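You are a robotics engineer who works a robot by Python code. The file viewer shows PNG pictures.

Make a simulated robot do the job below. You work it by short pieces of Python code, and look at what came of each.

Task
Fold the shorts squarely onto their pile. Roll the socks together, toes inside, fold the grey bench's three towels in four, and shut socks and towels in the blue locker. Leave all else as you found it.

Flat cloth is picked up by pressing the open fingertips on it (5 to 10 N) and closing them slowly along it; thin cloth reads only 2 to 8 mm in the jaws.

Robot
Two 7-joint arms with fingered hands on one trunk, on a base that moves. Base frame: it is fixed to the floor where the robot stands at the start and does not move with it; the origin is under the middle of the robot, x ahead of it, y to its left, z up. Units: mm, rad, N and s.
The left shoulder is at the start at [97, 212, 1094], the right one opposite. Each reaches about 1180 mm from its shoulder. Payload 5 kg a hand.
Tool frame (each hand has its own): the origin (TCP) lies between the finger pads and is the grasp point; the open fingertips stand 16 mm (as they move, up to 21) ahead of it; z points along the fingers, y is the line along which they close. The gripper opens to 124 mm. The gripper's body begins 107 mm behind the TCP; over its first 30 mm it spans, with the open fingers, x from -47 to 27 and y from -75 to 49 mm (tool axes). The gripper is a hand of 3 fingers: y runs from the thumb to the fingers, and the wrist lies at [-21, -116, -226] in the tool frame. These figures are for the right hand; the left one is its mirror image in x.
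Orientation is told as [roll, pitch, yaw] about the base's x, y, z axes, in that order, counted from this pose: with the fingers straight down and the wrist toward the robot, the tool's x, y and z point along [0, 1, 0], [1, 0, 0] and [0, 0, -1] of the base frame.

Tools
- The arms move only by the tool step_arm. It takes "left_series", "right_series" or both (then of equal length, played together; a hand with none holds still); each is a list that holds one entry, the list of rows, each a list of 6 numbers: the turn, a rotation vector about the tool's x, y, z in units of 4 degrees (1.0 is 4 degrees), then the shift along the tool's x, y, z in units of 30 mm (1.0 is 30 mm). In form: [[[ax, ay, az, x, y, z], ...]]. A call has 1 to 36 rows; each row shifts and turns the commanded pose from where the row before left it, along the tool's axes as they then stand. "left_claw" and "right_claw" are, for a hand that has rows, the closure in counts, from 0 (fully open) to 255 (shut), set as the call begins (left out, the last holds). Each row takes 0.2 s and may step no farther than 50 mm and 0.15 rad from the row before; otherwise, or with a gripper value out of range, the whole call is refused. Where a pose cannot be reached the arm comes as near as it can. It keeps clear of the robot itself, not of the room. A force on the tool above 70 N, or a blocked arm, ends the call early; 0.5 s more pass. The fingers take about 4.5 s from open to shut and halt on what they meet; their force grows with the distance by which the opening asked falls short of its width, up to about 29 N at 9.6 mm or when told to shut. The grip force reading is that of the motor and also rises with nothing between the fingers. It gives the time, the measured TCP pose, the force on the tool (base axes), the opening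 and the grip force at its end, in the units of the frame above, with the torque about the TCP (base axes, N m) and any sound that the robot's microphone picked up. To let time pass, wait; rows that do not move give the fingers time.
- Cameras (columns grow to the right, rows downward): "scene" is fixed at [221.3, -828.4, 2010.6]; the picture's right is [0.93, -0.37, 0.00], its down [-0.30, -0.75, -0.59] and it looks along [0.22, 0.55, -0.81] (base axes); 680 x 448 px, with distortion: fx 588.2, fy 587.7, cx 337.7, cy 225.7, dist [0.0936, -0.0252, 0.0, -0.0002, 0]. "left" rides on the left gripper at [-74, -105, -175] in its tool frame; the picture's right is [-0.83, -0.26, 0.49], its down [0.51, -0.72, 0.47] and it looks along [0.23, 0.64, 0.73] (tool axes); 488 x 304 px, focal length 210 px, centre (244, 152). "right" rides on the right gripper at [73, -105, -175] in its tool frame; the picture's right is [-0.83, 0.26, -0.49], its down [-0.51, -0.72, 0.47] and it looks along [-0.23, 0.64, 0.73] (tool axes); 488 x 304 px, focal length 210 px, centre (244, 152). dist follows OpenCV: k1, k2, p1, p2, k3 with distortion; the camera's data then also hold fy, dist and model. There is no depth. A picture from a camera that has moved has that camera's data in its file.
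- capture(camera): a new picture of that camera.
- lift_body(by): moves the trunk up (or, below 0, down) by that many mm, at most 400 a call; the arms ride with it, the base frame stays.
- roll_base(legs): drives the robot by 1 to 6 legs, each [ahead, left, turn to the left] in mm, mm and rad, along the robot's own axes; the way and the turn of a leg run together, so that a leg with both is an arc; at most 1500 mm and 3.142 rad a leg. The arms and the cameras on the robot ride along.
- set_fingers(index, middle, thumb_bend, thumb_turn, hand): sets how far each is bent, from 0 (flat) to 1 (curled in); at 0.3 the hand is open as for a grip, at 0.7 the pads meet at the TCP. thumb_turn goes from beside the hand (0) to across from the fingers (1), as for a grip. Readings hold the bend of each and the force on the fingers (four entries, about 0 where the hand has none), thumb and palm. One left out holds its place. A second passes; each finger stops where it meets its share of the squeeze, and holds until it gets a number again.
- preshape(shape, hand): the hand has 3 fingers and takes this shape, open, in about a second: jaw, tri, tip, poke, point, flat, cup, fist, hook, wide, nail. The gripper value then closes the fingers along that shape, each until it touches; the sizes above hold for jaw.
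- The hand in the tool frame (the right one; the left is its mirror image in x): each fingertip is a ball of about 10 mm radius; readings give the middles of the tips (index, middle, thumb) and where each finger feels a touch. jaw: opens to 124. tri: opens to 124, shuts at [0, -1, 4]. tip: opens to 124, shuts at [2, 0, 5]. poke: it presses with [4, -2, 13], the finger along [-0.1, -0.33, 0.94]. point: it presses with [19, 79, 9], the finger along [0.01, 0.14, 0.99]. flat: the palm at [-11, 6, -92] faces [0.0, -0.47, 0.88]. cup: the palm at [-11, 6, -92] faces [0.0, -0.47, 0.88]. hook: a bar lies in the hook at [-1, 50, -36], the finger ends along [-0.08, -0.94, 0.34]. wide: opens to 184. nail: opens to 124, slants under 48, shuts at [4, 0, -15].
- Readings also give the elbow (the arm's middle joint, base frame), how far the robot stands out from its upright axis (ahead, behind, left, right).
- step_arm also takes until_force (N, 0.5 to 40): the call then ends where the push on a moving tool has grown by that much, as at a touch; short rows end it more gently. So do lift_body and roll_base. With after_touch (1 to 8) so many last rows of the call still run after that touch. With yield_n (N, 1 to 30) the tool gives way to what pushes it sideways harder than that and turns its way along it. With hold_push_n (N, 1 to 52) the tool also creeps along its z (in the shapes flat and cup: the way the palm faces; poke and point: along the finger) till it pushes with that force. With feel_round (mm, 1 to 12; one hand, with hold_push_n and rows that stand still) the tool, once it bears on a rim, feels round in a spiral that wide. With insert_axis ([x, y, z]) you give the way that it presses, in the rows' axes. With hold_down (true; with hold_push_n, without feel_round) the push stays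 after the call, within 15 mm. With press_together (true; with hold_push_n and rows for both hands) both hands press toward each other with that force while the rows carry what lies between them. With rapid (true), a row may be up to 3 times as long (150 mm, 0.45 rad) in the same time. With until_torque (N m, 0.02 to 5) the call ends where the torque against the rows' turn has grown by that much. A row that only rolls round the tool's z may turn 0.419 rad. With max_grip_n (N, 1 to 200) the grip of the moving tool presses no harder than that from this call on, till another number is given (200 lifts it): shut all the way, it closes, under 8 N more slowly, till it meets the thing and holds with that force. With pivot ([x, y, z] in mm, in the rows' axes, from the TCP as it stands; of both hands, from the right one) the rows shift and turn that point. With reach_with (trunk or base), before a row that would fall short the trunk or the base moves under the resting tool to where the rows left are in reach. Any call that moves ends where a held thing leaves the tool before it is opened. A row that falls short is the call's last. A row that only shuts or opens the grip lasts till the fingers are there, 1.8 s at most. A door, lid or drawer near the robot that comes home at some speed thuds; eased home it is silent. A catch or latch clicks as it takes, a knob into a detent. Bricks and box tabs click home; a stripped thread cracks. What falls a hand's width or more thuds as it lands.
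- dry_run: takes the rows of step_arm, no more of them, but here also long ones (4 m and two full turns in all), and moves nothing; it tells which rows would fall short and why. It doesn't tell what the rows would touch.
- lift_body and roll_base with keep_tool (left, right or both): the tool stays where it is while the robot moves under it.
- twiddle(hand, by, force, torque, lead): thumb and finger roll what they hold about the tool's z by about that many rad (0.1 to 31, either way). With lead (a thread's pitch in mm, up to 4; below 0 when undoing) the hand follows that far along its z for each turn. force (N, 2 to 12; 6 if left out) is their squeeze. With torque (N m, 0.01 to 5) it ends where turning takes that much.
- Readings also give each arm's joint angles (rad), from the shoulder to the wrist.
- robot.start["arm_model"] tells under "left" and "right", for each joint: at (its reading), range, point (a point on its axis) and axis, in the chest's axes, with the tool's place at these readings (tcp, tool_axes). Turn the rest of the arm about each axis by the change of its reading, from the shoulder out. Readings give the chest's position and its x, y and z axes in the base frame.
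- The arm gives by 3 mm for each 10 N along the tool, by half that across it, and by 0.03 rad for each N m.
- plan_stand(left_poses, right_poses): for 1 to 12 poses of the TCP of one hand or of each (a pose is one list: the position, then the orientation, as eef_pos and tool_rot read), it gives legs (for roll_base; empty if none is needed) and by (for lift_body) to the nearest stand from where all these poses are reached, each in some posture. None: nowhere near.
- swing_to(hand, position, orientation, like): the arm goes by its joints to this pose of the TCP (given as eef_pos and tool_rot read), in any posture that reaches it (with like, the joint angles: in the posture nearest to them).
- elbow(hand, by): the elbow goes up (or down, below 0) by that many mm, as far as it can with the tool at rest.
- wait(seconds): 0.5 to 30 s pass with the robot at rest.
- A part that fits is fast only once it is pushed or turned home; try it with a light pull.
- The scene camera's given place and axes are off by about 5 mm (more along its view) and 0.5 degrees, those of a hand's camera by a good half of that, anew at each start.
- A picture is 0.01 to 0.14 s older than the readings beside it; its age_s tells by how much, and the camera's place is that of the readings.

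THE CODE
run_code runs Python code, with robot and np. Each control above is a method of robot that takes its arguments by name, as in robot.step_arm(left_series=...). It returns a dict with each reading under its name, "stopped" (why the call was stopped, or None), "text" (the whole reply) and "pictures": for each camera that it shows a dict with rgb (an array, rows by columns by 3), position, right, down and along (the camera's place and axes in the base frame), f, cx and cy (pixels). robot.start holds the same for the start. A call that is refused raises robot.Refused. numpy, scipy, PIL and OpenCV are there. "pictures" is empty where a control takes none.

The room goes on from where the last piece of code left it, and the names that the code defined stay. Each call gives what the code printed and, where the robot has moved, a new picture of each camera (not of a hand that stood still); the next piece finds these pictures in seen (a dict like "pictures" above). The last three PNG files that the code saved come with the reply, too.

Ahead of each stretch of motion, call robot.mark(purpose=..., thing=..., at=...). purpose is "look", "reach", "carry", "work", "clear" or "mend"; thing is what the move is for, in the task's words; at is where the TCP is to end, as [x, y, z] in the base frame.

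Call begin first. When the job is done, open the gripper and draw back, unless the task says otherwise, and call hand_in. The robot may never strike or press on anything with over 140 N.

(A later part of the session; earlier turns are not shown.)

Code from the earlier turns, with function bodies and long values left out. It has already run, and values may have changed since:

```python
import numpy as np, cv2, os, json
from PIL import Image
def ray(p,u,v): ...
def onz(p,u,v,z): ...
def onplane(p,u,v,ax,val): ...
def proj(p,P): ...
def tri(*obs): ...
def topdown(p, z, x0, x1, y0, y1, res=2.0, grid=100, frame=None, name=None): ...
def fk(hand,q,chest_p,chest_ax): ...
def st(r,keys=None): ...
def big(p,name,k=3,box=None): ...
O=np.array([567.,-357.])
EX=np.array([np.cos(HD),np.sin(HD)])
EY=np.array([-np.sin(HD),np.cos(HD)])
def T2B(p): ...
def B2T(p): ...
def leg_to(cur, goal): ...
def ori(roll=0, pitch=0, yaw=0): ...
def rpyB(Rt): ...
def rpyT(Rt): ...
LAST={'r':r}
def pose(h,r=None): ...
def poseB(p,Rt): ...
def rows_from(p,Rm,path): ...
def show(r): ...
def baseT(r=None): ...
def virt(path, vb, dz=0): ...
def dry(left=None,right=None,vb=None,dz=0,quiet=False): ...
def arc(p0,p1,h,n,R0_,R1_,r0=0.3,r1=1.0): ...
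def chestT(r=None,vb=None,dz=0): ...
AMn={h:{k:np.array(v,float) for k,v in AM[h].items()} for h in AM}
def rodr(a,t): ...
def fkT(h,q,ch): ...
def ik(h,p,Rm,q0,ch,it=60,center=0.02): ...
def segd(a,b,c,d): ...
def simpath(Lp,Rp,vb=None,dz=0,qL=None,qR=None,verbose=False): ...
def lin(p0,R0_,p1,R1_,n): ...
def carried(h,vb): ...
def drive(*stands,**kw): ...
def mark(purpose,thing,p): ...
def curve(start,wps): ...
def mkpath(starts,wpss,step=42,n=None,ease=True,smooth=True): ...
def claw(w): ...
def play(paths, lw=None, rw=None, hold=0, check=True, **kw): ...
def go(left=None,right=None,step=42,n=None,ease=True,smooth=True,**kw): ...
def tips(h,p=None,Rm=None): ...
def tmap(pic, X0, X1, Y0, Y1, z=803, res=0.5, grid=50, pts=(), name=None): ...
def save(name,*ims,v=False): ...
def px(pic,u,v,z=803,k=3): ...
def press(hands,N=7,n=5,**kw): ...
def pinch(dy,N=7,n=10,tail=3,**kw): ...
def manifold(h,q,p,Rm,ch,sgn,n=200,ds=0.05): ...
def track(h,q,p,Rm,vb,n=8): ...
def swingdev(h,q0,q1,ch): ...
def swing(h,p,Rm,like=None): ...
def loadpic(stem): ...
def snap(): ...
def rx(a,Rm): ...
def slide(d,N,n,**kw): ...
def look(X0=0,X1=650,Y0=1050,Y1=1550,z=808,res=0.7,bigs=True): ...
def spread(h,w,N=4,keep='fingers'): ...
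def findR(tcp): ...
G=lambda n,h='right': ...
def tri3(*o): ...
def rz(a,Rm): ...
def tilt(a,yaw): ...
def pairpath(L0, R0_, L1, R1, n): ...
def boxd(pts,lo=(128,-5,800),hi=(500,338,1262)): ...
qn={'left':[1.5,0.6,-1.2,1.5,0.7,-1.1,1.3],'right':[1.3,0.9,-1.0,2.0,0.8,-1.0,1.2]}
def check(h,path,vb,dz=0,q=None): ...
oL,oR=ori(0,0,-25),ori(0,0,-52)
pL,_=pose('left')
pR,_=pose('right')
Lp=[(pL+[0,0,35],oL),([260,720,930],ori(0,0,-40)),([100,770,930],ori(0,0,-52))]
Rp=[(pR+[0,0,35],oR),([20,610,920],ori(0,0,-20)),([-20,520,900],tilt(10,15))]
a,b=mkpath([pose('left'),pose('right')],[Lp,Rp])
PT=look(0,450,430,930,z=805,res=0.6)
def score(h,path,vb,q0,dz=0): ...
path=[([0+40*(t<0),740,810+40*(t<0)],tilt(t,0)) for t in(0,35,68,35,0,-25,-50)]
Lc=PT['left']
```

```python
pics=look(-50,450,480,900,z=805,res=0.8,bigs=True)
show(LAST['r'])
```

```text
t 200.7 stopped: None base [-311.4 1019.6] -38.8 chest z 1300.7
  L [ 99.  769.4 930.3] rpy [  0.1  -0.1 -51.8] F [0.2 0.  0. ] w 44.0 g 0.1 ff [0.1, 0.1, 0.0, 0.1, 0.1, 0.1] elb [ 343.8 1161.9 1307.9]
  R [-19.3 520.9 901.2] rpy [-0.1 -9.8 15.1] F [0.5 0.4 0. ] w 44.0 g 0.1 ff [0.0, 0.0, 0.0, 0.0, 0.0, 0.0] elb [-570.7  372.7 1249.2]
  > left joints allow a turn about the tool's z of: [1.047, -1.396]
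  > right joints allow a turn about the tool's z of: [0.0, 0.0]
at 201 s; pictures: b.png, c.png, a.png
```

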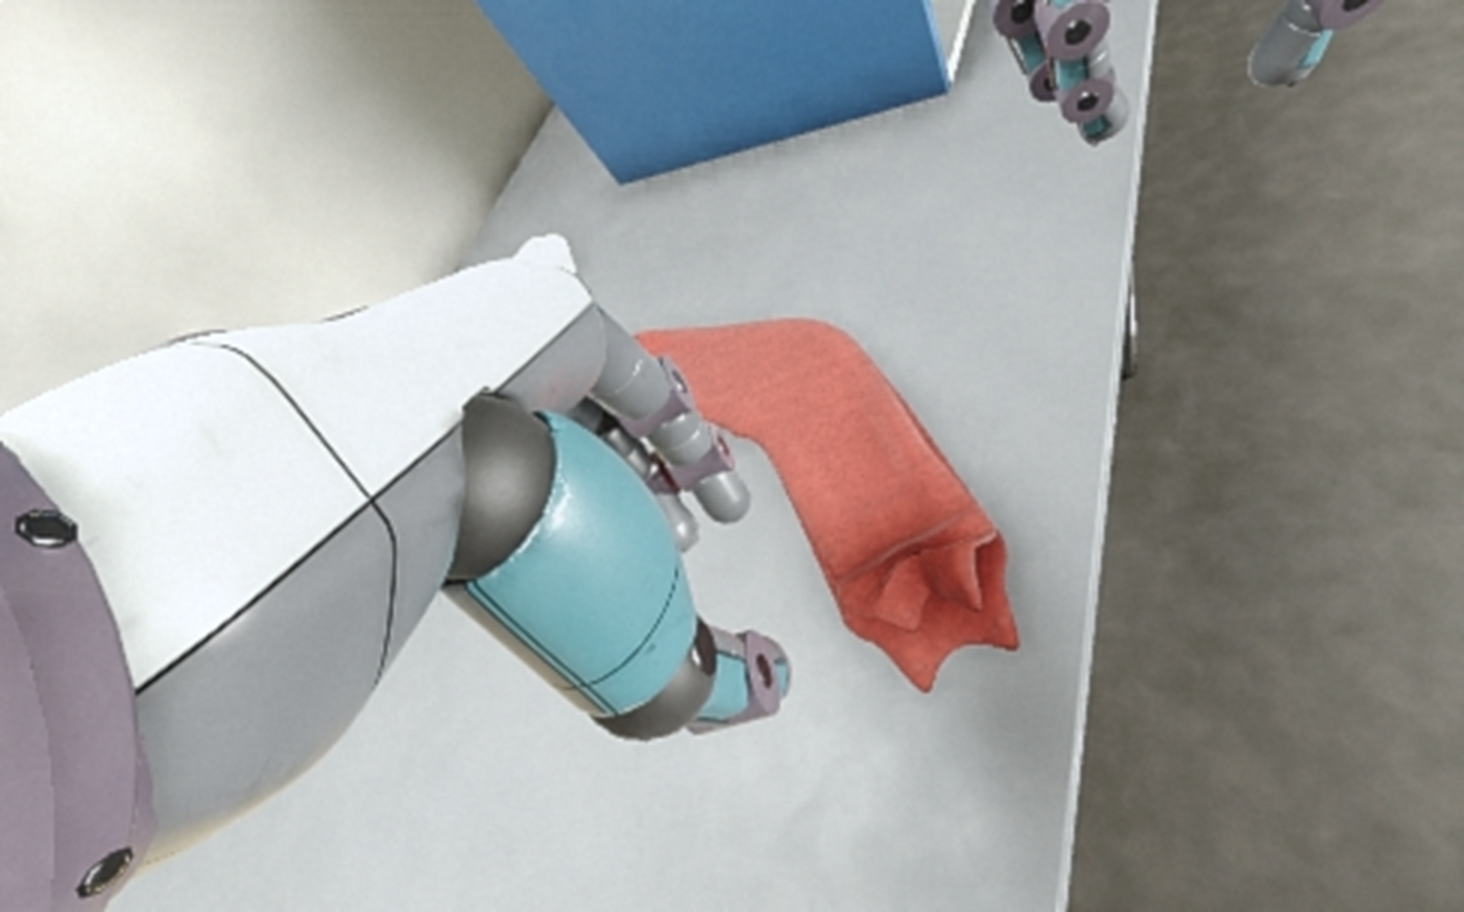

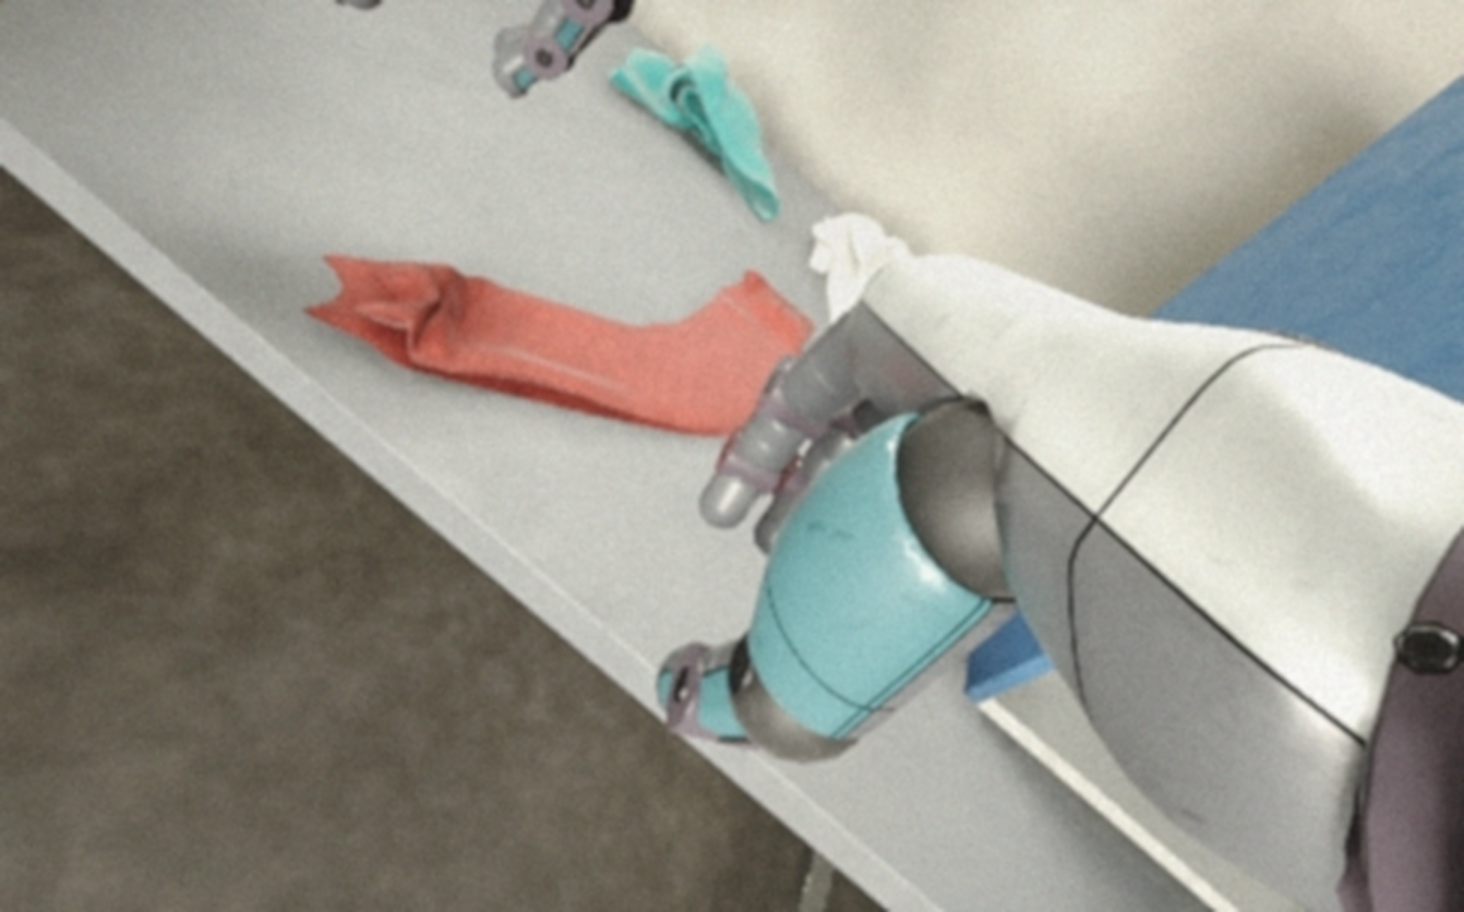

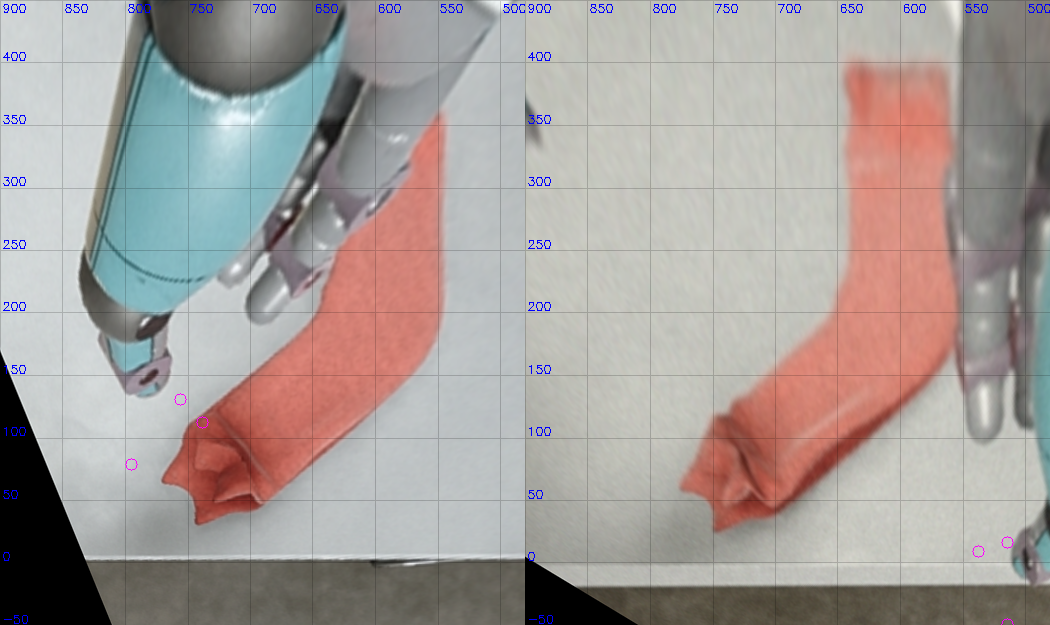

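```python
pathL=[((119,668,818),tilt(0,-47)),((100,705,818),tilt(0,-24)),((82,740,818),tilt(0,0)),((0,740,830),tilt(30,0)),((-7,740,806),tilt(66,0)),((10,740,835),tilt(10,0)),((45,740,828),tilt(-30,0)),((45,740,828),tilt(-55,0)),((80,740,825),tilt(0,0)),((-7,740,806),tilt(30,22)),((-7,740,806),tilt(66,22)),((10,750,835),tilt(10,24)),((45,760,828),tilt(-50,24)),((80,780,825),tilt(0,24)),((60,740,825),tilt(0,-24))]
pR=pose('right')
res=[]
for X in(-520,-570,-620,-670):
  for Y in(640,720,800,880):
    for a in(-25,-10,5):
        vb=(X,Y,a)
        s=score('left',pathL,vb,qn['left']);s2=score('right',[pR],vb,qn['right'])
        res.append((s[0]+s2[0],-min(s[1],s2[1]),vb,s[:4],s2[:3]))
res.sort(key=lambda t:(t[0]>3,t[1]))
for r_ in res[:14]:print(r_)
```

```text
Traceback (most recent call last):
  File "code69", line 8, in <module>
    s=score('left',pathL,vb,qn['left']);s2=score('right',[pR],vb,qn['right'])
                                           ~~~~~^^^^^^^^^^^^^^^^^^^^^^^^^^^^^
  File "code66", line 7, in score
    return round(err),round(m,2),round(bd),round(float(np.abs(np.diff(qs,axis=0)).max()),2),qs
                                                       ~~~~~~~~~~~~~~~~~~~~~~~~~~~~~~^^
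ValueError: zero-size array to reduction operation maximum which has no identity
at 201 s; pictures: none, as the robot has not moved
```

```python
res=[]
for X in(-520,-570,-620,-670):
  for Y in(640,720,800,880):
    for a in(-25,-10,5):
        vb=(X,Y,a)
        s=score('left',pathL,vb,qn['left']);s2=score('right',[pR,pR],vb,qn['right'])
        res.append((s[0]+s2[0],-min(s[1],s2[1]),vb,s[:4],s2[:3]))
res.sort(key=lambda t:(t[0]>3,t[1]))
for r_ in res[:14]:print(r_)
check('left',pathL,res[0][2]);print(AMn['left']['range'].T)
```

```text
(0, np.float64(-0.21), (-670, 640, -10), (0, np.float64(0.21), 407, 1.49), (0, np.float64(0.43), 527))
(0, np.float64(-0.19), (-670, 640, -25), (0, np.float64(0.19), 415, 1.42), (0, np.float64(0.58), 510))
(0, np.float64(-0.18), (-620, 640, -10), (0, np.float64(0.18), 361, 1.49), (0, np.float64(0.31), 490))
(0, np.float64(-0.18), (-670, 640, 5), (0, np.float64(0.18), 391, 1.55), (0, np.float64(0.3), 537))
(0, np.float64(-0.17), (-620, 720, 5), (0, np.float64(0.17), 330, 1.41), (0, np.float64(0.19), 527))
(0, np.float64(-0.16), (-620, 640, 5), (0, np.float64(0.16), 352, 1.53), (0, np.float64(0.18), 492))
(0, np.float64(-0.15), (-570, 640, -10), (0, np.float64(0.15), 315, 1.48), (0, np.float64(0.2), 446))
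(0, np.float64(-0.15), (-670, 720, -10), (0, np.float64(0.15), 389, 1.41), (0, np.float64(0.43), 558))
(0, np.float64(-0.13), (-620, 640, -25), (0, np.float64(0.13), 365, 1.42), (0, np.float64(0.45), 480))
(0, np.float64(-0.13), (-620, 800, 5), (0, np.float64(0.13), 316, 1.44), (0, np.float64(0.23), 570))
(0, np.float64(-0.12), (-570, 720, -25), (0, np.float64(0.12), 285, 1.76), (0, np.float64(0.33), 480))
(0, np.float64(-0.11), (-620, 720, -10), (0, np.float64(0.11), 345, 1.45), (0, np.float64(0.31), 523))
(0, np.float64(-0.11), (-670, 720, 5), (0, np.float64(0.11), 372, 1.43), (0, np.float64(0.3), 567))
(0, np.float64(-0.11), (-670, 800, -10), (0, np.float64(0.11), 373, 1.36), (0, np.float64(0.47), 592))
   l [119 668 818] [1.43, 0.83, -1.36, 1.63, 1.08, -0.78, 0.21] err 0 0.0 elb [-217.6 1106.2 1125.7] locker 435
   l [100 705 818] [1.32, 0.88, -1.27, 1.78, 0.71, -0.96, 0.78] err 0 0.0 elb [-247.7 1131.4 1107. ] locker 451
   l [ 82 740 818] [1.24, 0.89, -1.2, 1.87, 0.5, -1.24, 1.22] err 0 0.0 elb [-263.8 1137.2 1089.2] locker 453
   l [  0 740 830] [0.9, 0.96, -1.17, 2.17, -0.36, -1.29, 1.56] err 0 0.0 elb [-353.1 1175.7 1037.6] locker 544
   l [ -7 740 806] [0.6, 0.8, -1.1, 1.89, -1.35, -1.29, 1.96] err 0 0.0 elb [-429.4 1138.8  950.5] locker 574
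   l [ 10 740 835] [0.91, 0.9, -0.94, 2.13, 0.17, -1.34, 1.25] err 0 0.0 elb [-339.5 1158.4 1027.9] locker 503
   l [ 45 740 828] [1.3, 0.79, -1.1, 1.66, 1.03, -1.52, 0.94] err 0 0.0 elb [-230.8 1097.7 1088.5] locker 429
   l [ 45 740 828] [1.52, 0.67, -1.37, 1.27, 1.49, -1.64, 0.76] err 0 0.0 elb [-172.5 1038.4 1134.3] locker 423
   l [ 80 740 825] [1.39, 0.92, -1.38, 1.89, 0.54, -1.2, 1.31] err 0 0.0 elb [-246.8 1143.  1128.4] locker 454
   l [ -7 740 806] [0.95, 0.78, -1.25, 2.08, -0.38, -1.73, 1.69] err 0 0.0 elb [-320.3 1107.   991.3] locker 483
   l [ -7 740 806] [0.6, 0.59, -1.04, 1.81, -1.31, -1.59, 1.73] err 0 0.0 elb [-431.6 1056.3  892.1] locker 500
   l [ 10 750 835] [0.66, 0.54, -0.57, 2.09, -0.15, -1.7, 1.16] err 0 0.0 elb [-396.2 1039.7  897.9] locker 455
   l [ 45 760 828] [1.19, 0.7, -0.83, 1.43, 1.19, -1.76, 1.11] err 0 0.0 elb [-239.4 1069.3 1044.8] locker 481
   l [ 80 780 825] [1.16, 0.85, -1.07, 1.88, 0.41, -1.54, 1.5] err 0 0.0 elb [-272.5 1125.9 1061.6] locker 445
   l [ 60 740 825] [1.21, 0.97, -1.16, 1.9, 0.69, -0.98, 0.77] err 0 0.0 elb [-287.  1168.5 1103.6] locker 497
[[-1.2 -0.4 -2.6  0.  -2.9 -2.  -3. ]
 [ 3.   2.6  2.6  2.5  2.9  2.   3. ]]
at 201 s; pictures: none, as the robot has not moved
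```

```python
sc=robot.capture(camera='scene')['pictures']['scene']
im=np.ascontiguousarray(sc['rgb'].copy())
for a in np.linspace(0,2*np.pi,30):
    P=np.array([[*T2B(np.array([-650+350*np.cos(a),680+350*np.sin(a)]))[:2],0.]])
    u,v=proj(sc,P)[0];cv2.circle(im,(int(u),int(v)),2,(255,0,255),-1)
Image.fromarray(im).resize((1020,672)).save('a.png')
```

```text
at 201 s; pictures: a.png
```

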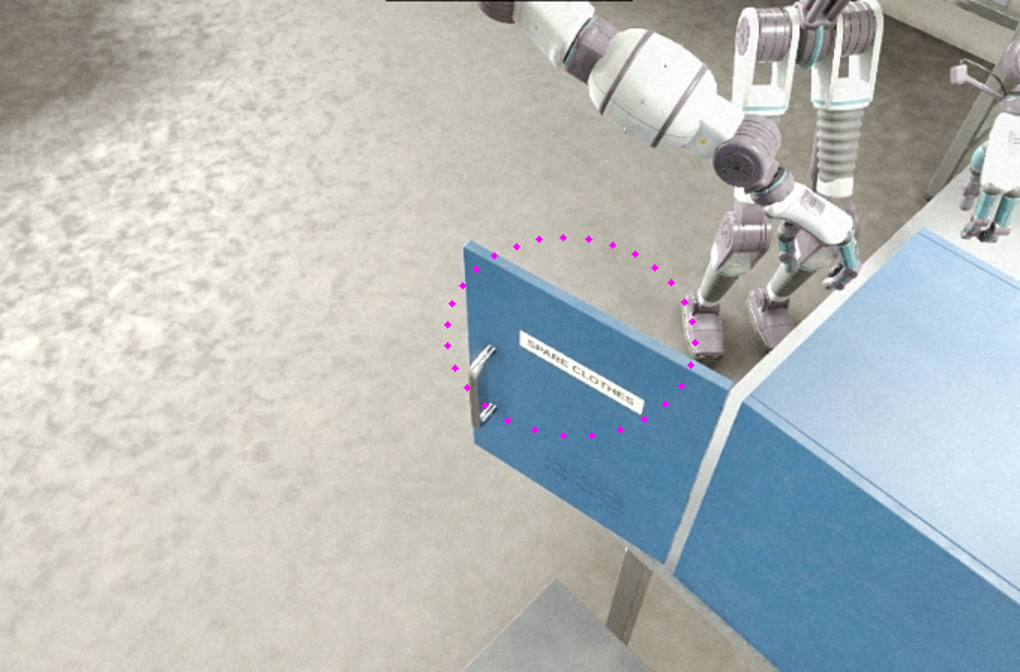

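```python
mark('reach','socks',(119,668,819))
r=drive((-650,680,-15),keep_tool='both')
print(np.round(r['left_joint_pos'],2) if 'left_joint_pos' in r else [k for k in r if 'joint' in k])
```

```text
t 211.1 stopped: None base [-653.6  687.6] -15.8 chest z 1300.6
  L [102.3 773.5 930. ] rpy [  0.1   0.  -51.9] F [ 0.2  0.1 -0.1] w 44.0 g 0.0 ff [0.0, 0.0, 0.0, 0.0, 0.0, 0.0] elb [-177.6 1178.6 1390. ]
  R [-17.9 524.9 901.2] rpy [-0.1 -9.8 14.5] F [0.3 0.4 0.3] w 44.0 g 0.0 ff [0.0, 0.0, 0.0, 0.1, 0.1, 0.1] elb [-397.2   94.2 1140. ]
['left_joint angles', 'right_joint angles']
at 211 s; pictures: scene, right, left
```

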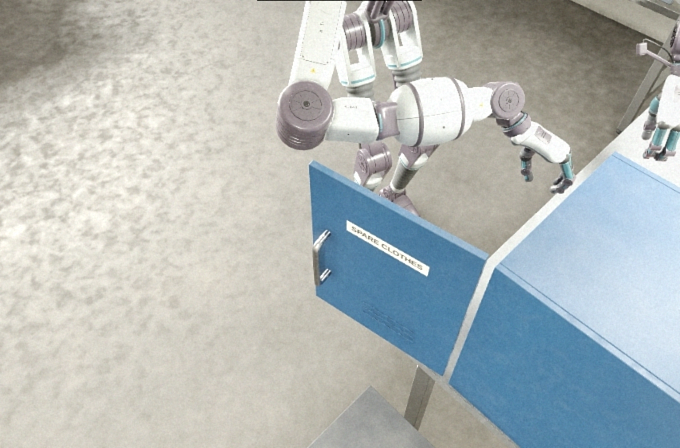

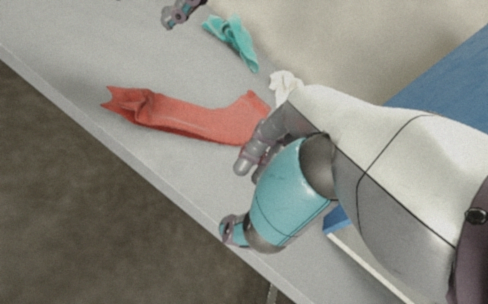

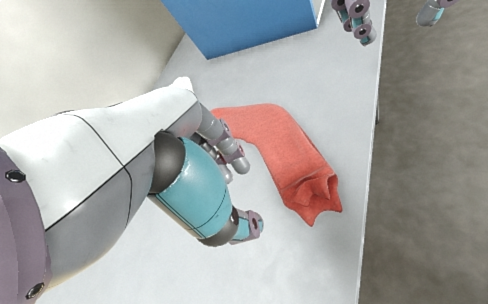

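```python
print(np.round(LAST['r']['left_joint angles'],2),np.round(LAST['r']['right_joint angles'],2))
P=snap()
for uv in ((925,690),(1015,648),(975,645),(760,445),(800,320)): print(uv,px(P['left'],*uv,z=804))
print('edge',px(P['left'],1085,700,800),px(P['left'],1120,300,800))
```

```text
[ 2.4  1.  -2.5  1.9  1.5 -0.4  0.3] [ 1.5  0.7 -1.5  2.1  0.5 -1.   1. ]
(925, 690) [ 68.3 774.7 804. ]
(1015, 648) [ 34.  747.8 804. ]
(975, 645) [ 50.4 750.1 804. ]
(760, 445) [199.3 653.2 804. ]
(800, 320) [200.6 553.1 804. ]
edge [  6.2 761.9 800. ] [  8.8 555.8 800. ]
at 211 s; pictures: none, as the robot has not moved
```

```python
mark('reach','socks',(122,672,819))
swing('left',(118,685,880),tilt(0,-47),like=[1.43,0.83,-1.36,1.7,1.0,-0.78,0.25])
print(np.round(LAST['r']['left_joint angles'],2))
go(left=[((122,672,826),tilt(0,-47))])
press(['left'],4,4)
P=look(-50,450,480,900,z=805,res=0.9,bigs=False)
```

```text
t 215.0 stopped: None base [-653.6  687.6] -15.8 chest z 1301.1
  L [118.2 684.7 880.7] rpy [  0.1   0.  -46.9] F [1.  0.2 0. ] w 44.0 g 0.0 ff [0.0, 0.0, 0.0, 0.1, 0.0, 0.0] elb [-178.2 1158.1 1145. ]
  R [-17.8 524.8 901.2] rpy [-0.1 -9.8 14.5] F [0.  0.6 0.2] w 44.0 g 0.0 ff [0.0, 0.0, 0.0, 0.1, 0.1, 0.0] elb [-398.1   94.6 1140. ]
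[ 1.4  0.9 -1.3  1.8  1.  -0.9  0.3]
t 215.9 stopped: None base [-653.5  687.5] -15.8 chest z 1301.1
  L [121.8 672.1 825.6] rpy [  0.    0.  -46.9] F [ 0.   0.3 -0.1] w 44.0 g 0.0 ff [0.0, 0.1, 0.0, 0.0, 0.0, 0.0] elb [-177.1 1140.4 1118. ]
  R [-17.4 524.9 901.4] rpy [-0.1 -9.8 14.5] F [0.3 0.5 0.2] w 44.0 g 0.2 ff [0.2, 0.0, 0.1, 0.0, 0.0, 0.0] elb [-398.1   94.6 1140. ]
  > left joints allow a turn about the tool's z of: [3.142, -2.618]
t 217.0 stopped: None base [-653.5  687.5] -15.8 chest z 1301.1
  L [121.8 672.1 819.3] rpy [  0.1   0.  -46.9] F [0.5 0.5 1.5] w 44.2 g 0.2 ff [0.0, 0.0, 0.0, 0.0, 0.0, 0.1] elb [-178.4 1140.1 1115.2]
  R [-17.8 524.9 901.2] rpy [-0.1 -9.8 14.5] F [ 0.3  0.2 -0.4] w 44.0 g 0.1 ff [0.0, 0.1, 0.0, 0.0, 0.0, 0.0] elb [-398.1   94.6 1140. ]
  > left joints allow a turn about the tool's z of: [3.142, -2.618]
at 217 s; pictures: scene, left, a.png
```

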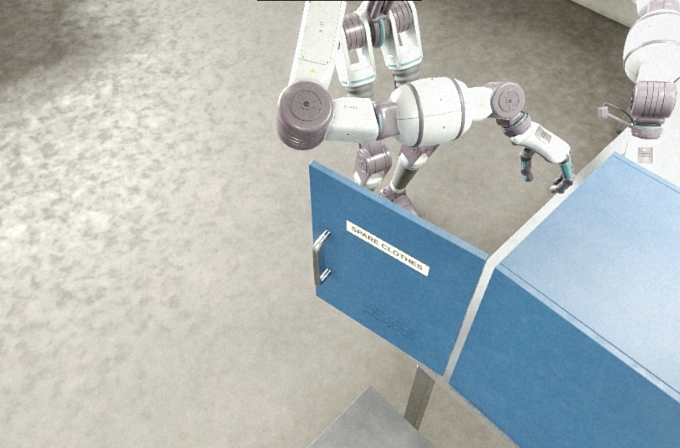

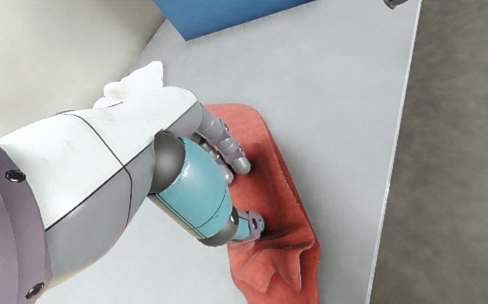

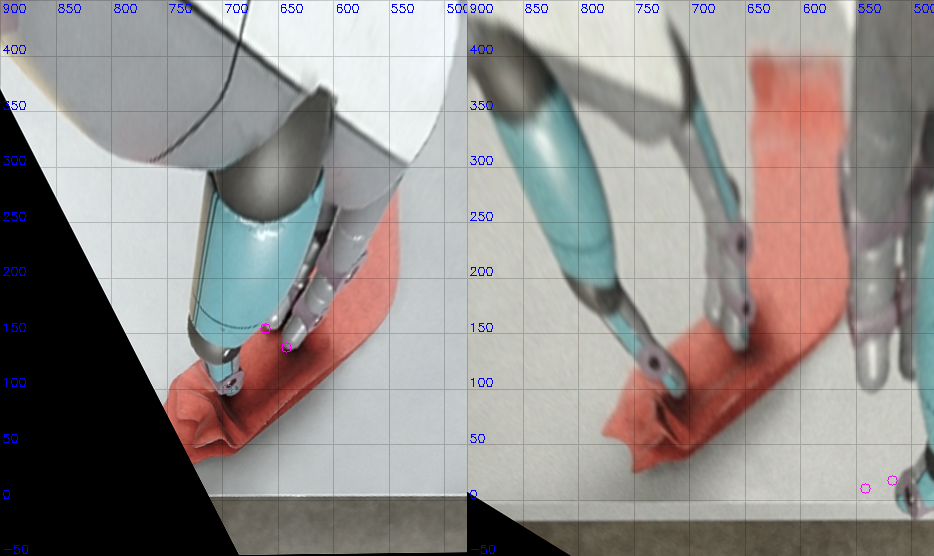

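```python
mark('work','socks',(82,740,819))
p,Rm=pose('left')
press(['left'],5,2)
p,Rm=pose('left')
go(left=[((82,740,p[2]),tilt(0,0))],n=12,hold_push_n=5)
P=look(-80,400,600,1000,z=805,res=0.9,bigs=True)
```

```text
t 217.7 stopped: None base [-653.6  687.6] -15.8 chest z 1301.1
  L [121.6 672.  818.7] rpy [  0.1  -0.1 -46.9] F [0.8 0.6 3.7] w 44.2 g 0.0 ff [0.0, 0.1, 0.1, 0.0, 0.0, 0.0] elb [-178.7 1139.2 1114. ]
  R [-18.1 524.9 901.2] rpy [-0.1 -9.8 14.5] F [ 0.4  0.  -0.1] w 44.0 g 0.0 ff [0.0, 0.1, 0.0, 0.0, 0.1, 0.0] elb [-398.1   94.6 1140. ]
  > left joints allow a turn about the tool's z of: [3.142, -2.618]
t 220.6 stopped: None base [-653.5  687.5] -15.8 chest z 1301.1
  L [ 82.7 739.8 818. ] rpy [-0.4  0.  -0.3] F [ 0.5 -1.1  5.9] w 43.6 g 0.1 ff [0.0, 0.0, 0.1, 0.0, 0.0, 0.1] elb [-219.2 1163.5 1076.1]
  R [-18.1 524.7 901.3] rpy [-0.1 -9.8 14.5] F [ 0.5  0.1 -0.2] w 44.0 g 0.1 ff [0.0, 0.0, 0.1, 0.1, 0.0, 0.0] elb [-398.1   94.6 1140. ]
  > left joints allow a turn about the tool's z of: [4.014, -1.745]
at 221 s; pictures: scene, left, b.png, c.png, a.png
```

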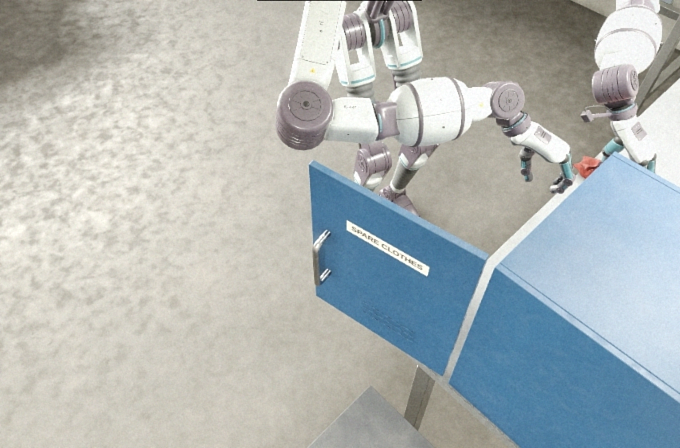

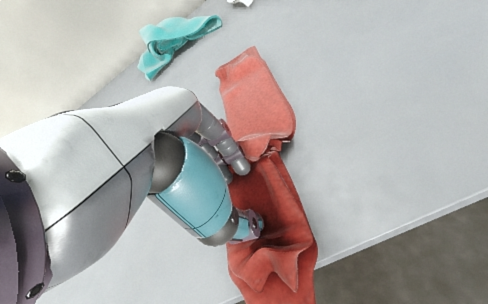

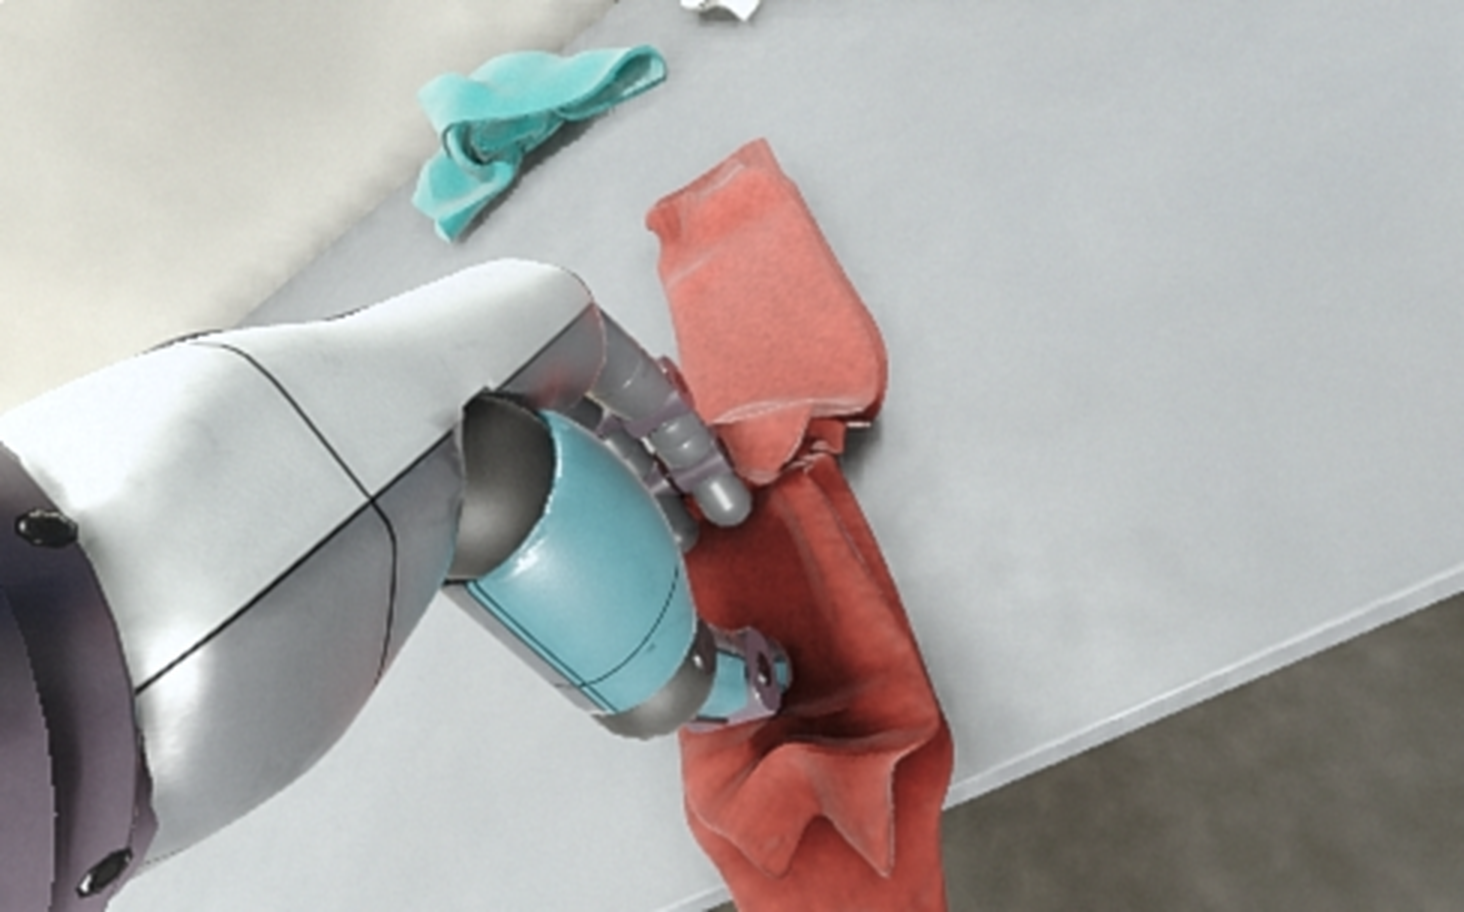

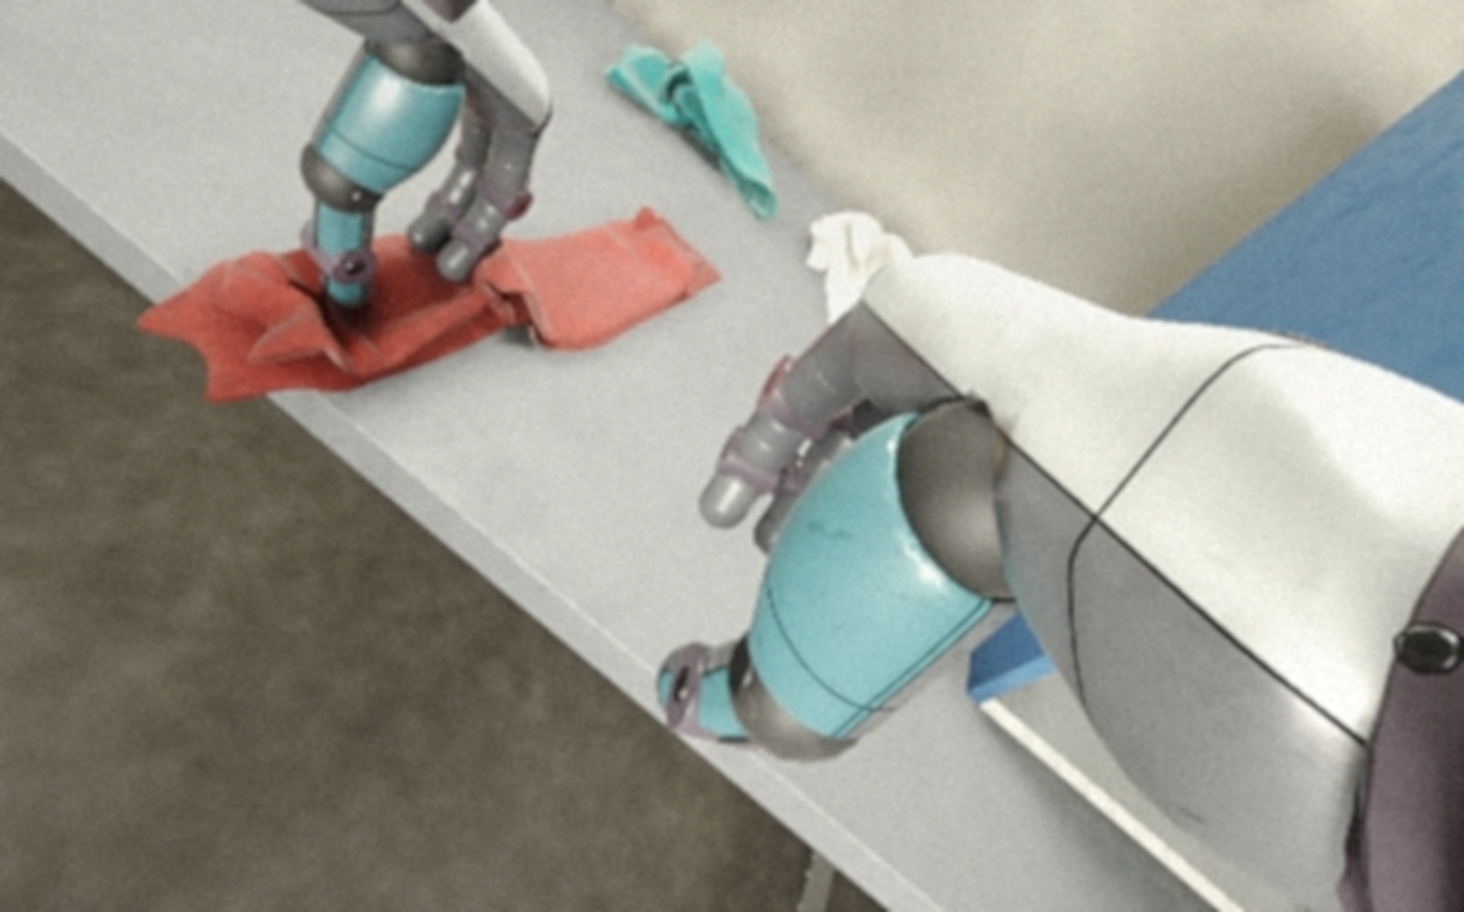

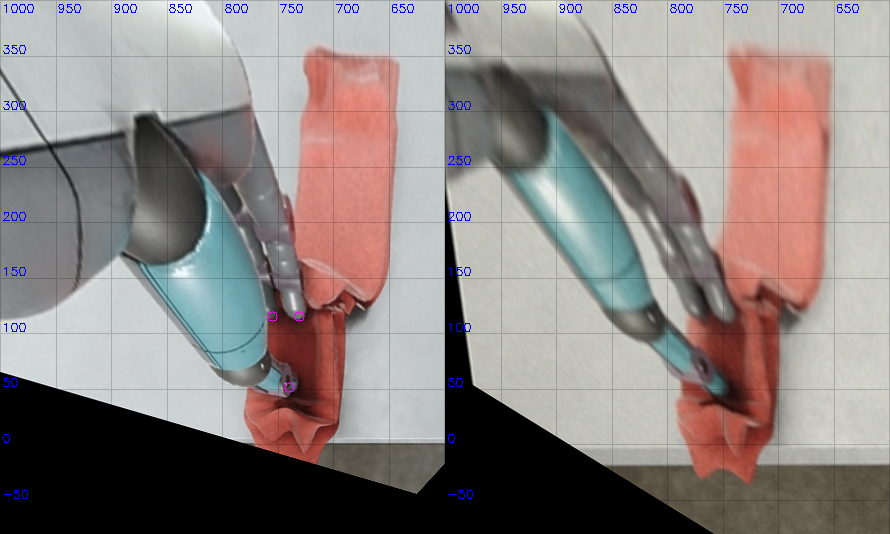

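```python
print(tri3((P['left'],888,875),(P['right'],248,360)))
print(tri3((P['left'],775,877),(P['right'],212,288)))
print('ridge end',tri3((P['left'],940,722),(P['right'],345,365)))
print('cuff',tri3((P['left'],763,140),(P['right'],720,277)),tri3((P['left'],647,218),(P['right'],647,208)))
for z in(790,797,803): print(z,px(P['right'],138,322,z),px(P['right'],210,400,z))
print('edge',px(P['right'],100,250,800),px(P['right'],450,500,800),px(P['left'],1000,770,800),px(P['left'],1400,592,800))
print(LAST['r']['left_fingertips'], np.round(LAST['r']['left_joint angles'],2))
```

```text
(array([-10.3, 729.6, 808.5]), [5.5, 5.5])
(array([ -3.6, 755.7, 821.7]), [7.2, 7.2])
ridge end (array([ 10.7, 699.6, 824.1]), [7.9, 7.9])
cuff (array([297.9, 645. , 826.7]), [0.4, 0.4]) (array([264.5, 711.9, 846.9]), [0.1, 0.1])
790 [-20.8 783.2 790. ] [-27. 736. 790.]
797 [-24.6 777.4 797. ] [-30.7 731.4 797. ]
803 [-27.9 772.4 803. ] [-33.8 727.5 803. ]
edge [-12.3 815.  800. ] [  3.2 637.  800. ] [  5.3 688.8 800. ] [  6.6 589.8 800. ]
[[-9.2, 32.6, 5.8], [14.9, 32.1, 3.4], [0.0, -31.6, 3.9]] [ 1.1  0.9 -1.1  1.9  0.5 -1.3  1.3]
at 221 s; pictures: none, as the robot has not moved
```

```python
def pT(pic,X):
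    X=np.atleast_2d(np.array(X,float));W=np.c_[O+X[:,:1]*EX+X[:,1:2]*EY,X[:,2]]
    return proj(pic,W)
def crop(pic,c,hw,hh,k=6,pts=(),lines=()):
    u,v=pT(pic,c)[0];u0=int(np.clip(u-hw,0,488-2*hw));v0=int(np.clip(v-hh,0,304-2*hh))
    im=cv2.resize(np.ascontiguousarray(pic['rgb'][v0:v0+2*hh,u0:u0+2*hw]),None,fx=k,fy=k,interpolation=cv2.INTER_CUBIC)
    f=lambda q:tuple(int(x) for x in (pT(pic,q)[0]-[u0,v0]+0.5)*k)
    for q in pts: cv2.circle(im,f(q),4,(255,0,255),1)
    for a,b in lines: cv2.line(im,f(a),f(b),(0,0,255),1)
    print('crop origin',u0,v0,'k',k)
    return im
im=crop(P['right'],(50,740,810),90,60,pts=tips('left'),lines=[((6,600,800),(6,900,800)),((-30,700,803),(-30,780,803))])
Image.fromarray(im).save('a.png')
```

```text
crop origin 31 41 k 6
at 221 s; pictures: a.png
```

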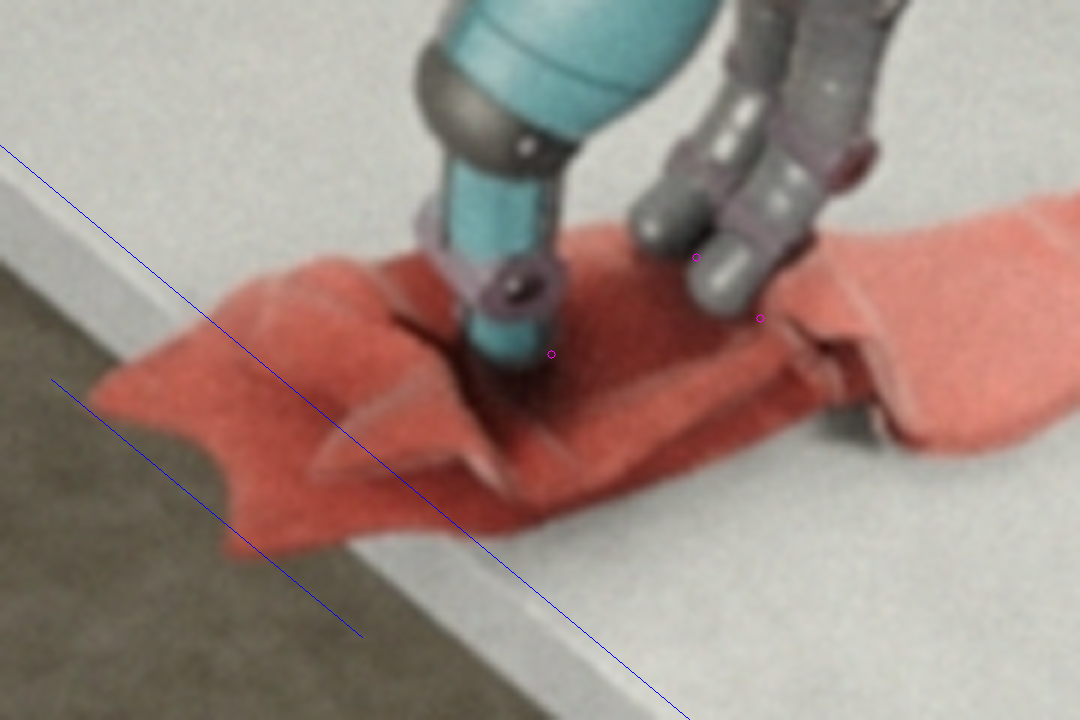

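```python
def Qp(Q,a,yaw=0,yoff=0):
    Rm=tilt(a,yaw);return np.array(Q,float)-4.5*Rm[:,2]+yoff*Rm[:,1],Rm
def side(c=(40,740,810),name='a.png',extra=()):
    P=snap()
    a=crop(P['right'],c,100,66,k=4,pts=tips('left'))
    b=crop(P['left'],c,100,66,k=4,pts=tips('left'))
    save(name,a,b);return P
slide({'left':(-13,0)},5,3)
mark('reach','socks',(-8,738,811))
go(left=[((58,740,846),tilt(3,0)),((-5,739,852),tilt(22,0)),((-36,738,830),tilt(48,0)),((-30,738,816),tilt(60,0)),Qp((-4,738,809),62)],step=30)
P=side((0,740,810))
```

```text
t 222.0 stopped: None base [-653.5  687.5] -15.8 chest z 1301.1
  L [ 70.2 740.4 818.1] rpy [-0.3 -0.1 -0.3] F [ 1.3 -0.2  4.1] w 37.6 g 1.6 ff [0.0, 0.0, 0.0, 0.1, 0.0, 0.1] elb [-224.3 1167.7 1075. ]
  R [-17.9 524.8 901.4] rpy [-0.1 -9.8 14.5] F [ 0.5  0.1 -0.2] w 44.0 g 0.0 ff [0.0, 0.1, 0.0, 0.1, 0.0, 0.0] elb [-398.1   94.6 1140. ]
  > left joints allow a turn about the tool's z of: [4.014, -1.745]
t 224.8 stopped: None base [-653.5  687.5] -15.8 chest z 1301.9
  L [ -8.6 737.9 809.3] rpy [  0.1 -61.8  -0.1] F [ 1.6  0.2 -0.2] w 43.8 g 0.0 ff [0.0, 0.1, 0.0, 0.0, 0.0, 0.0] elb [-308.8 1164.9  986.2]
  R [-17.5 524.8 901. ] rpy [-0.1 -9.8 14.5] F [ 0.1  0.3 -0.1] w 44.0 g 0.0 ff [0.1, 0.1, 0.0, 0.0, 0.1, 0.0] elb [-398.1   94.6 1140. ]
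  > left joints allow a turn about the tool's z of: [4.887, -2.967]
crop origin 0 47 k 4
crop origin 142 129 k 4
at 225 s; pictures: scene, left, a.png
```

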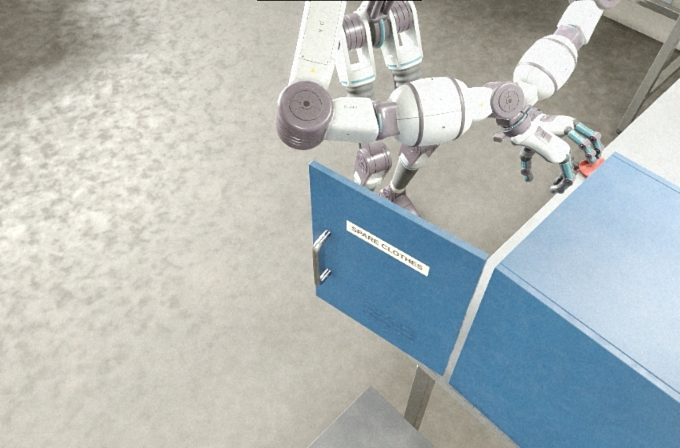

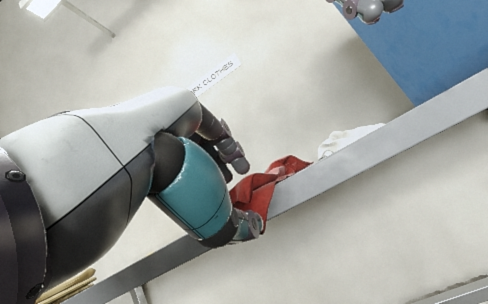

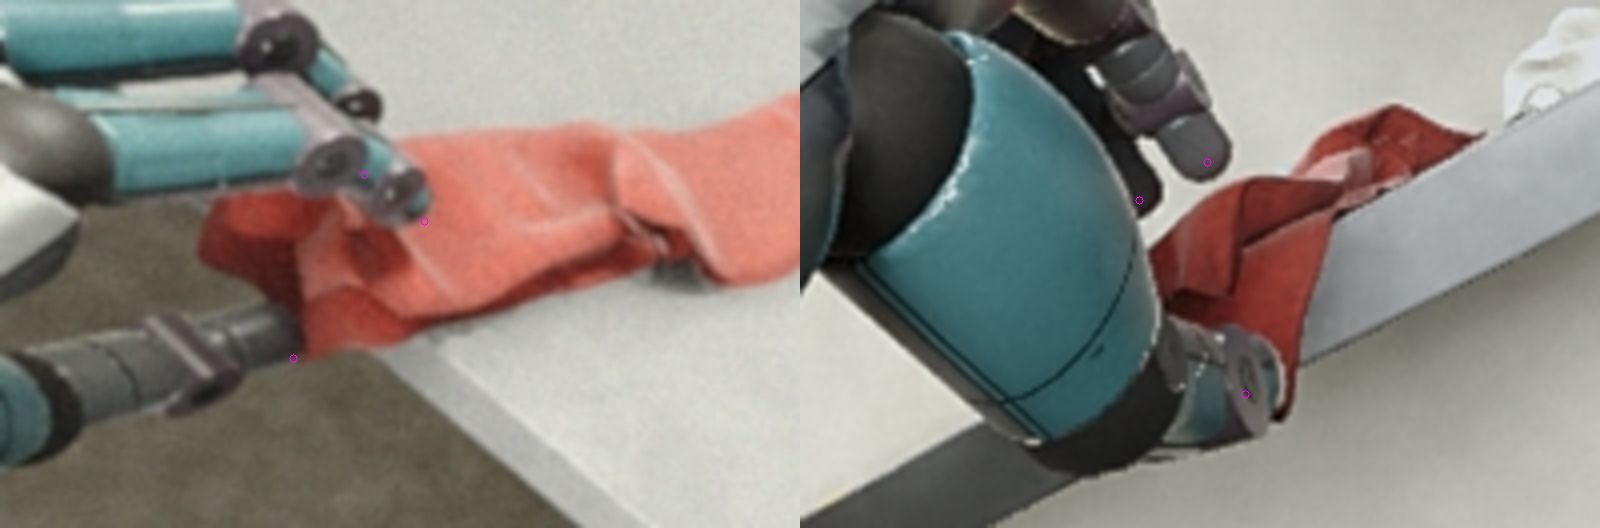

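```python
def enh(im,g=0.6): return (255*(im/255.)**g).astype(np.uint8)
a=enh(crop(P['right'],(-18,748,795),45,35,k=9));b=enh(crop(P['left'],(-12,738,795),45,35,k=9))
save('a.png',a,b)
```

```text
crop origin 24 86 k 9
crop origin 202 174 k 9
at 225 s; pictures: a.png
```

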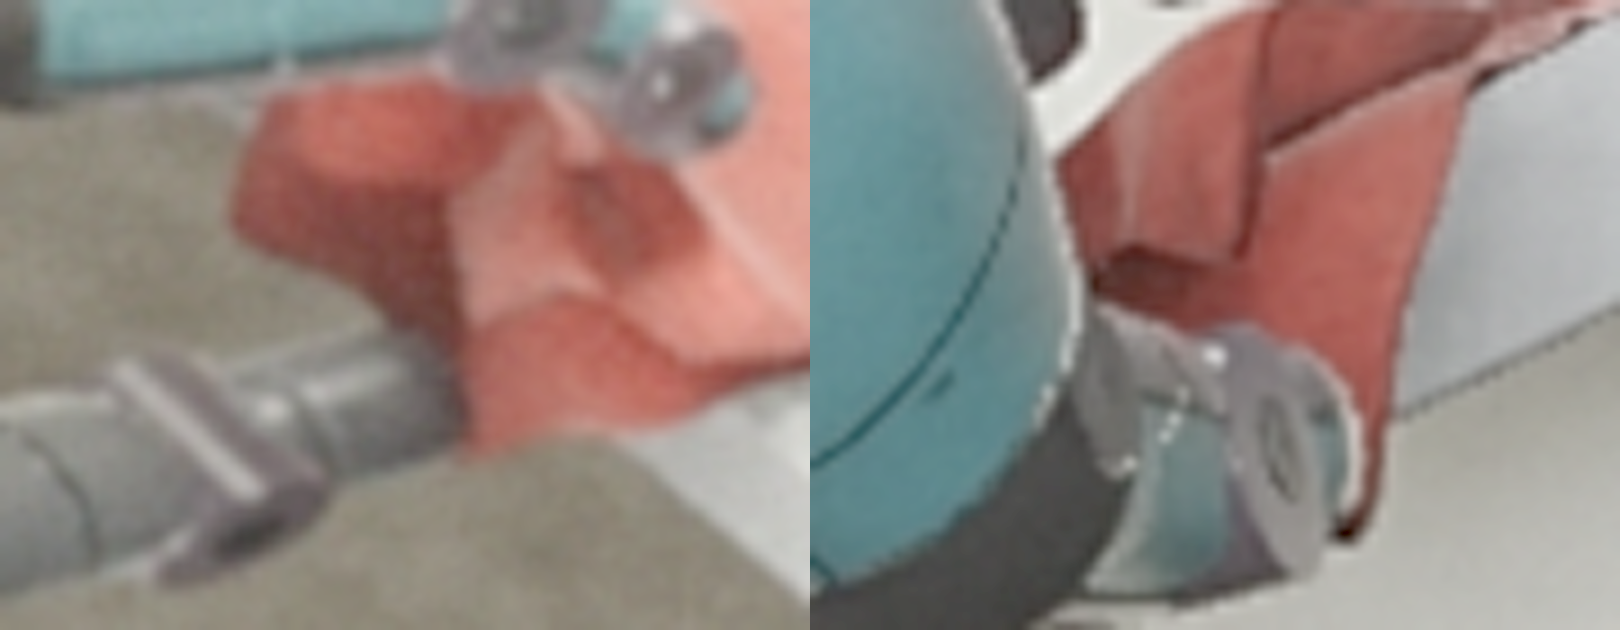

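```python
mark('work','socks',(-7,738,811))
p,Rm=pose('left')
play({'left':[(p+[-1,0,-7],Rm),(p+[2,0,-14],Rm),(p+[7,0,-13],Rm)]})
p1,_=pose('left')
play({'left':lin(p1,Rm,p+[2,0,1],Rm,4)},lw=0,hold=5,max_grip_n=10)
P=side((0,740,810))
```

```text
t 226.1 stopped: None base [-653.5  687.5] -15.8 chest z 1301.0
  L [ -1.3 738.1 796.3] rpy [  0.  -61.8  -0.1] F [ 1.3  0.3 -0.3] w 43.8 g 0.0 ff [0.0, 0.1, 0.0, 0.0, 0.1, 0.0] elb [-305.3 1160.1  983. ]
  R [-17.6 524.9 901.2] rpy [-0.1 -9.8 14.5] F [-0.1  0.1  0.2] w 44.0 g 0.1 ff [0.0, 0.0, 0.0, 0.0, 0.0, 0.0] elb [-398.1   94.6 1140. ]
  > left joints allow a turn about the tool's z of: [4.887, -2.967]
t 228.3 stopped: None base [-653.6  687.6] -15.8 chest z 1301.0
  L [ -6.8 738.5 810.2] rpy [  0.  -61.7   0. ] F [0.9 0.2 0.2] w 0.0 g 0.4 ff [0.0, 0.0, 0.1, 0.1, 0.0, 0.1] elb [-307.5 1165.2  987. ]
  R [-17.8 524.9 901.2] rpy [-0.1 -9.8 14.5] F [0.1 0.3 0.1] w 44.0 g 0.0 ff [0.0, 0.0, 0.1, 0.0, 0.0, 0.0] elb [-398.1   94.6 1140. ]
  > left joints allow a turn about the tool's z of: [4.887, -2.967]
crop origin 0 47 k 4
crop origin 142 130 k 4
at 228 s; pictures: scene, left, a.png
```

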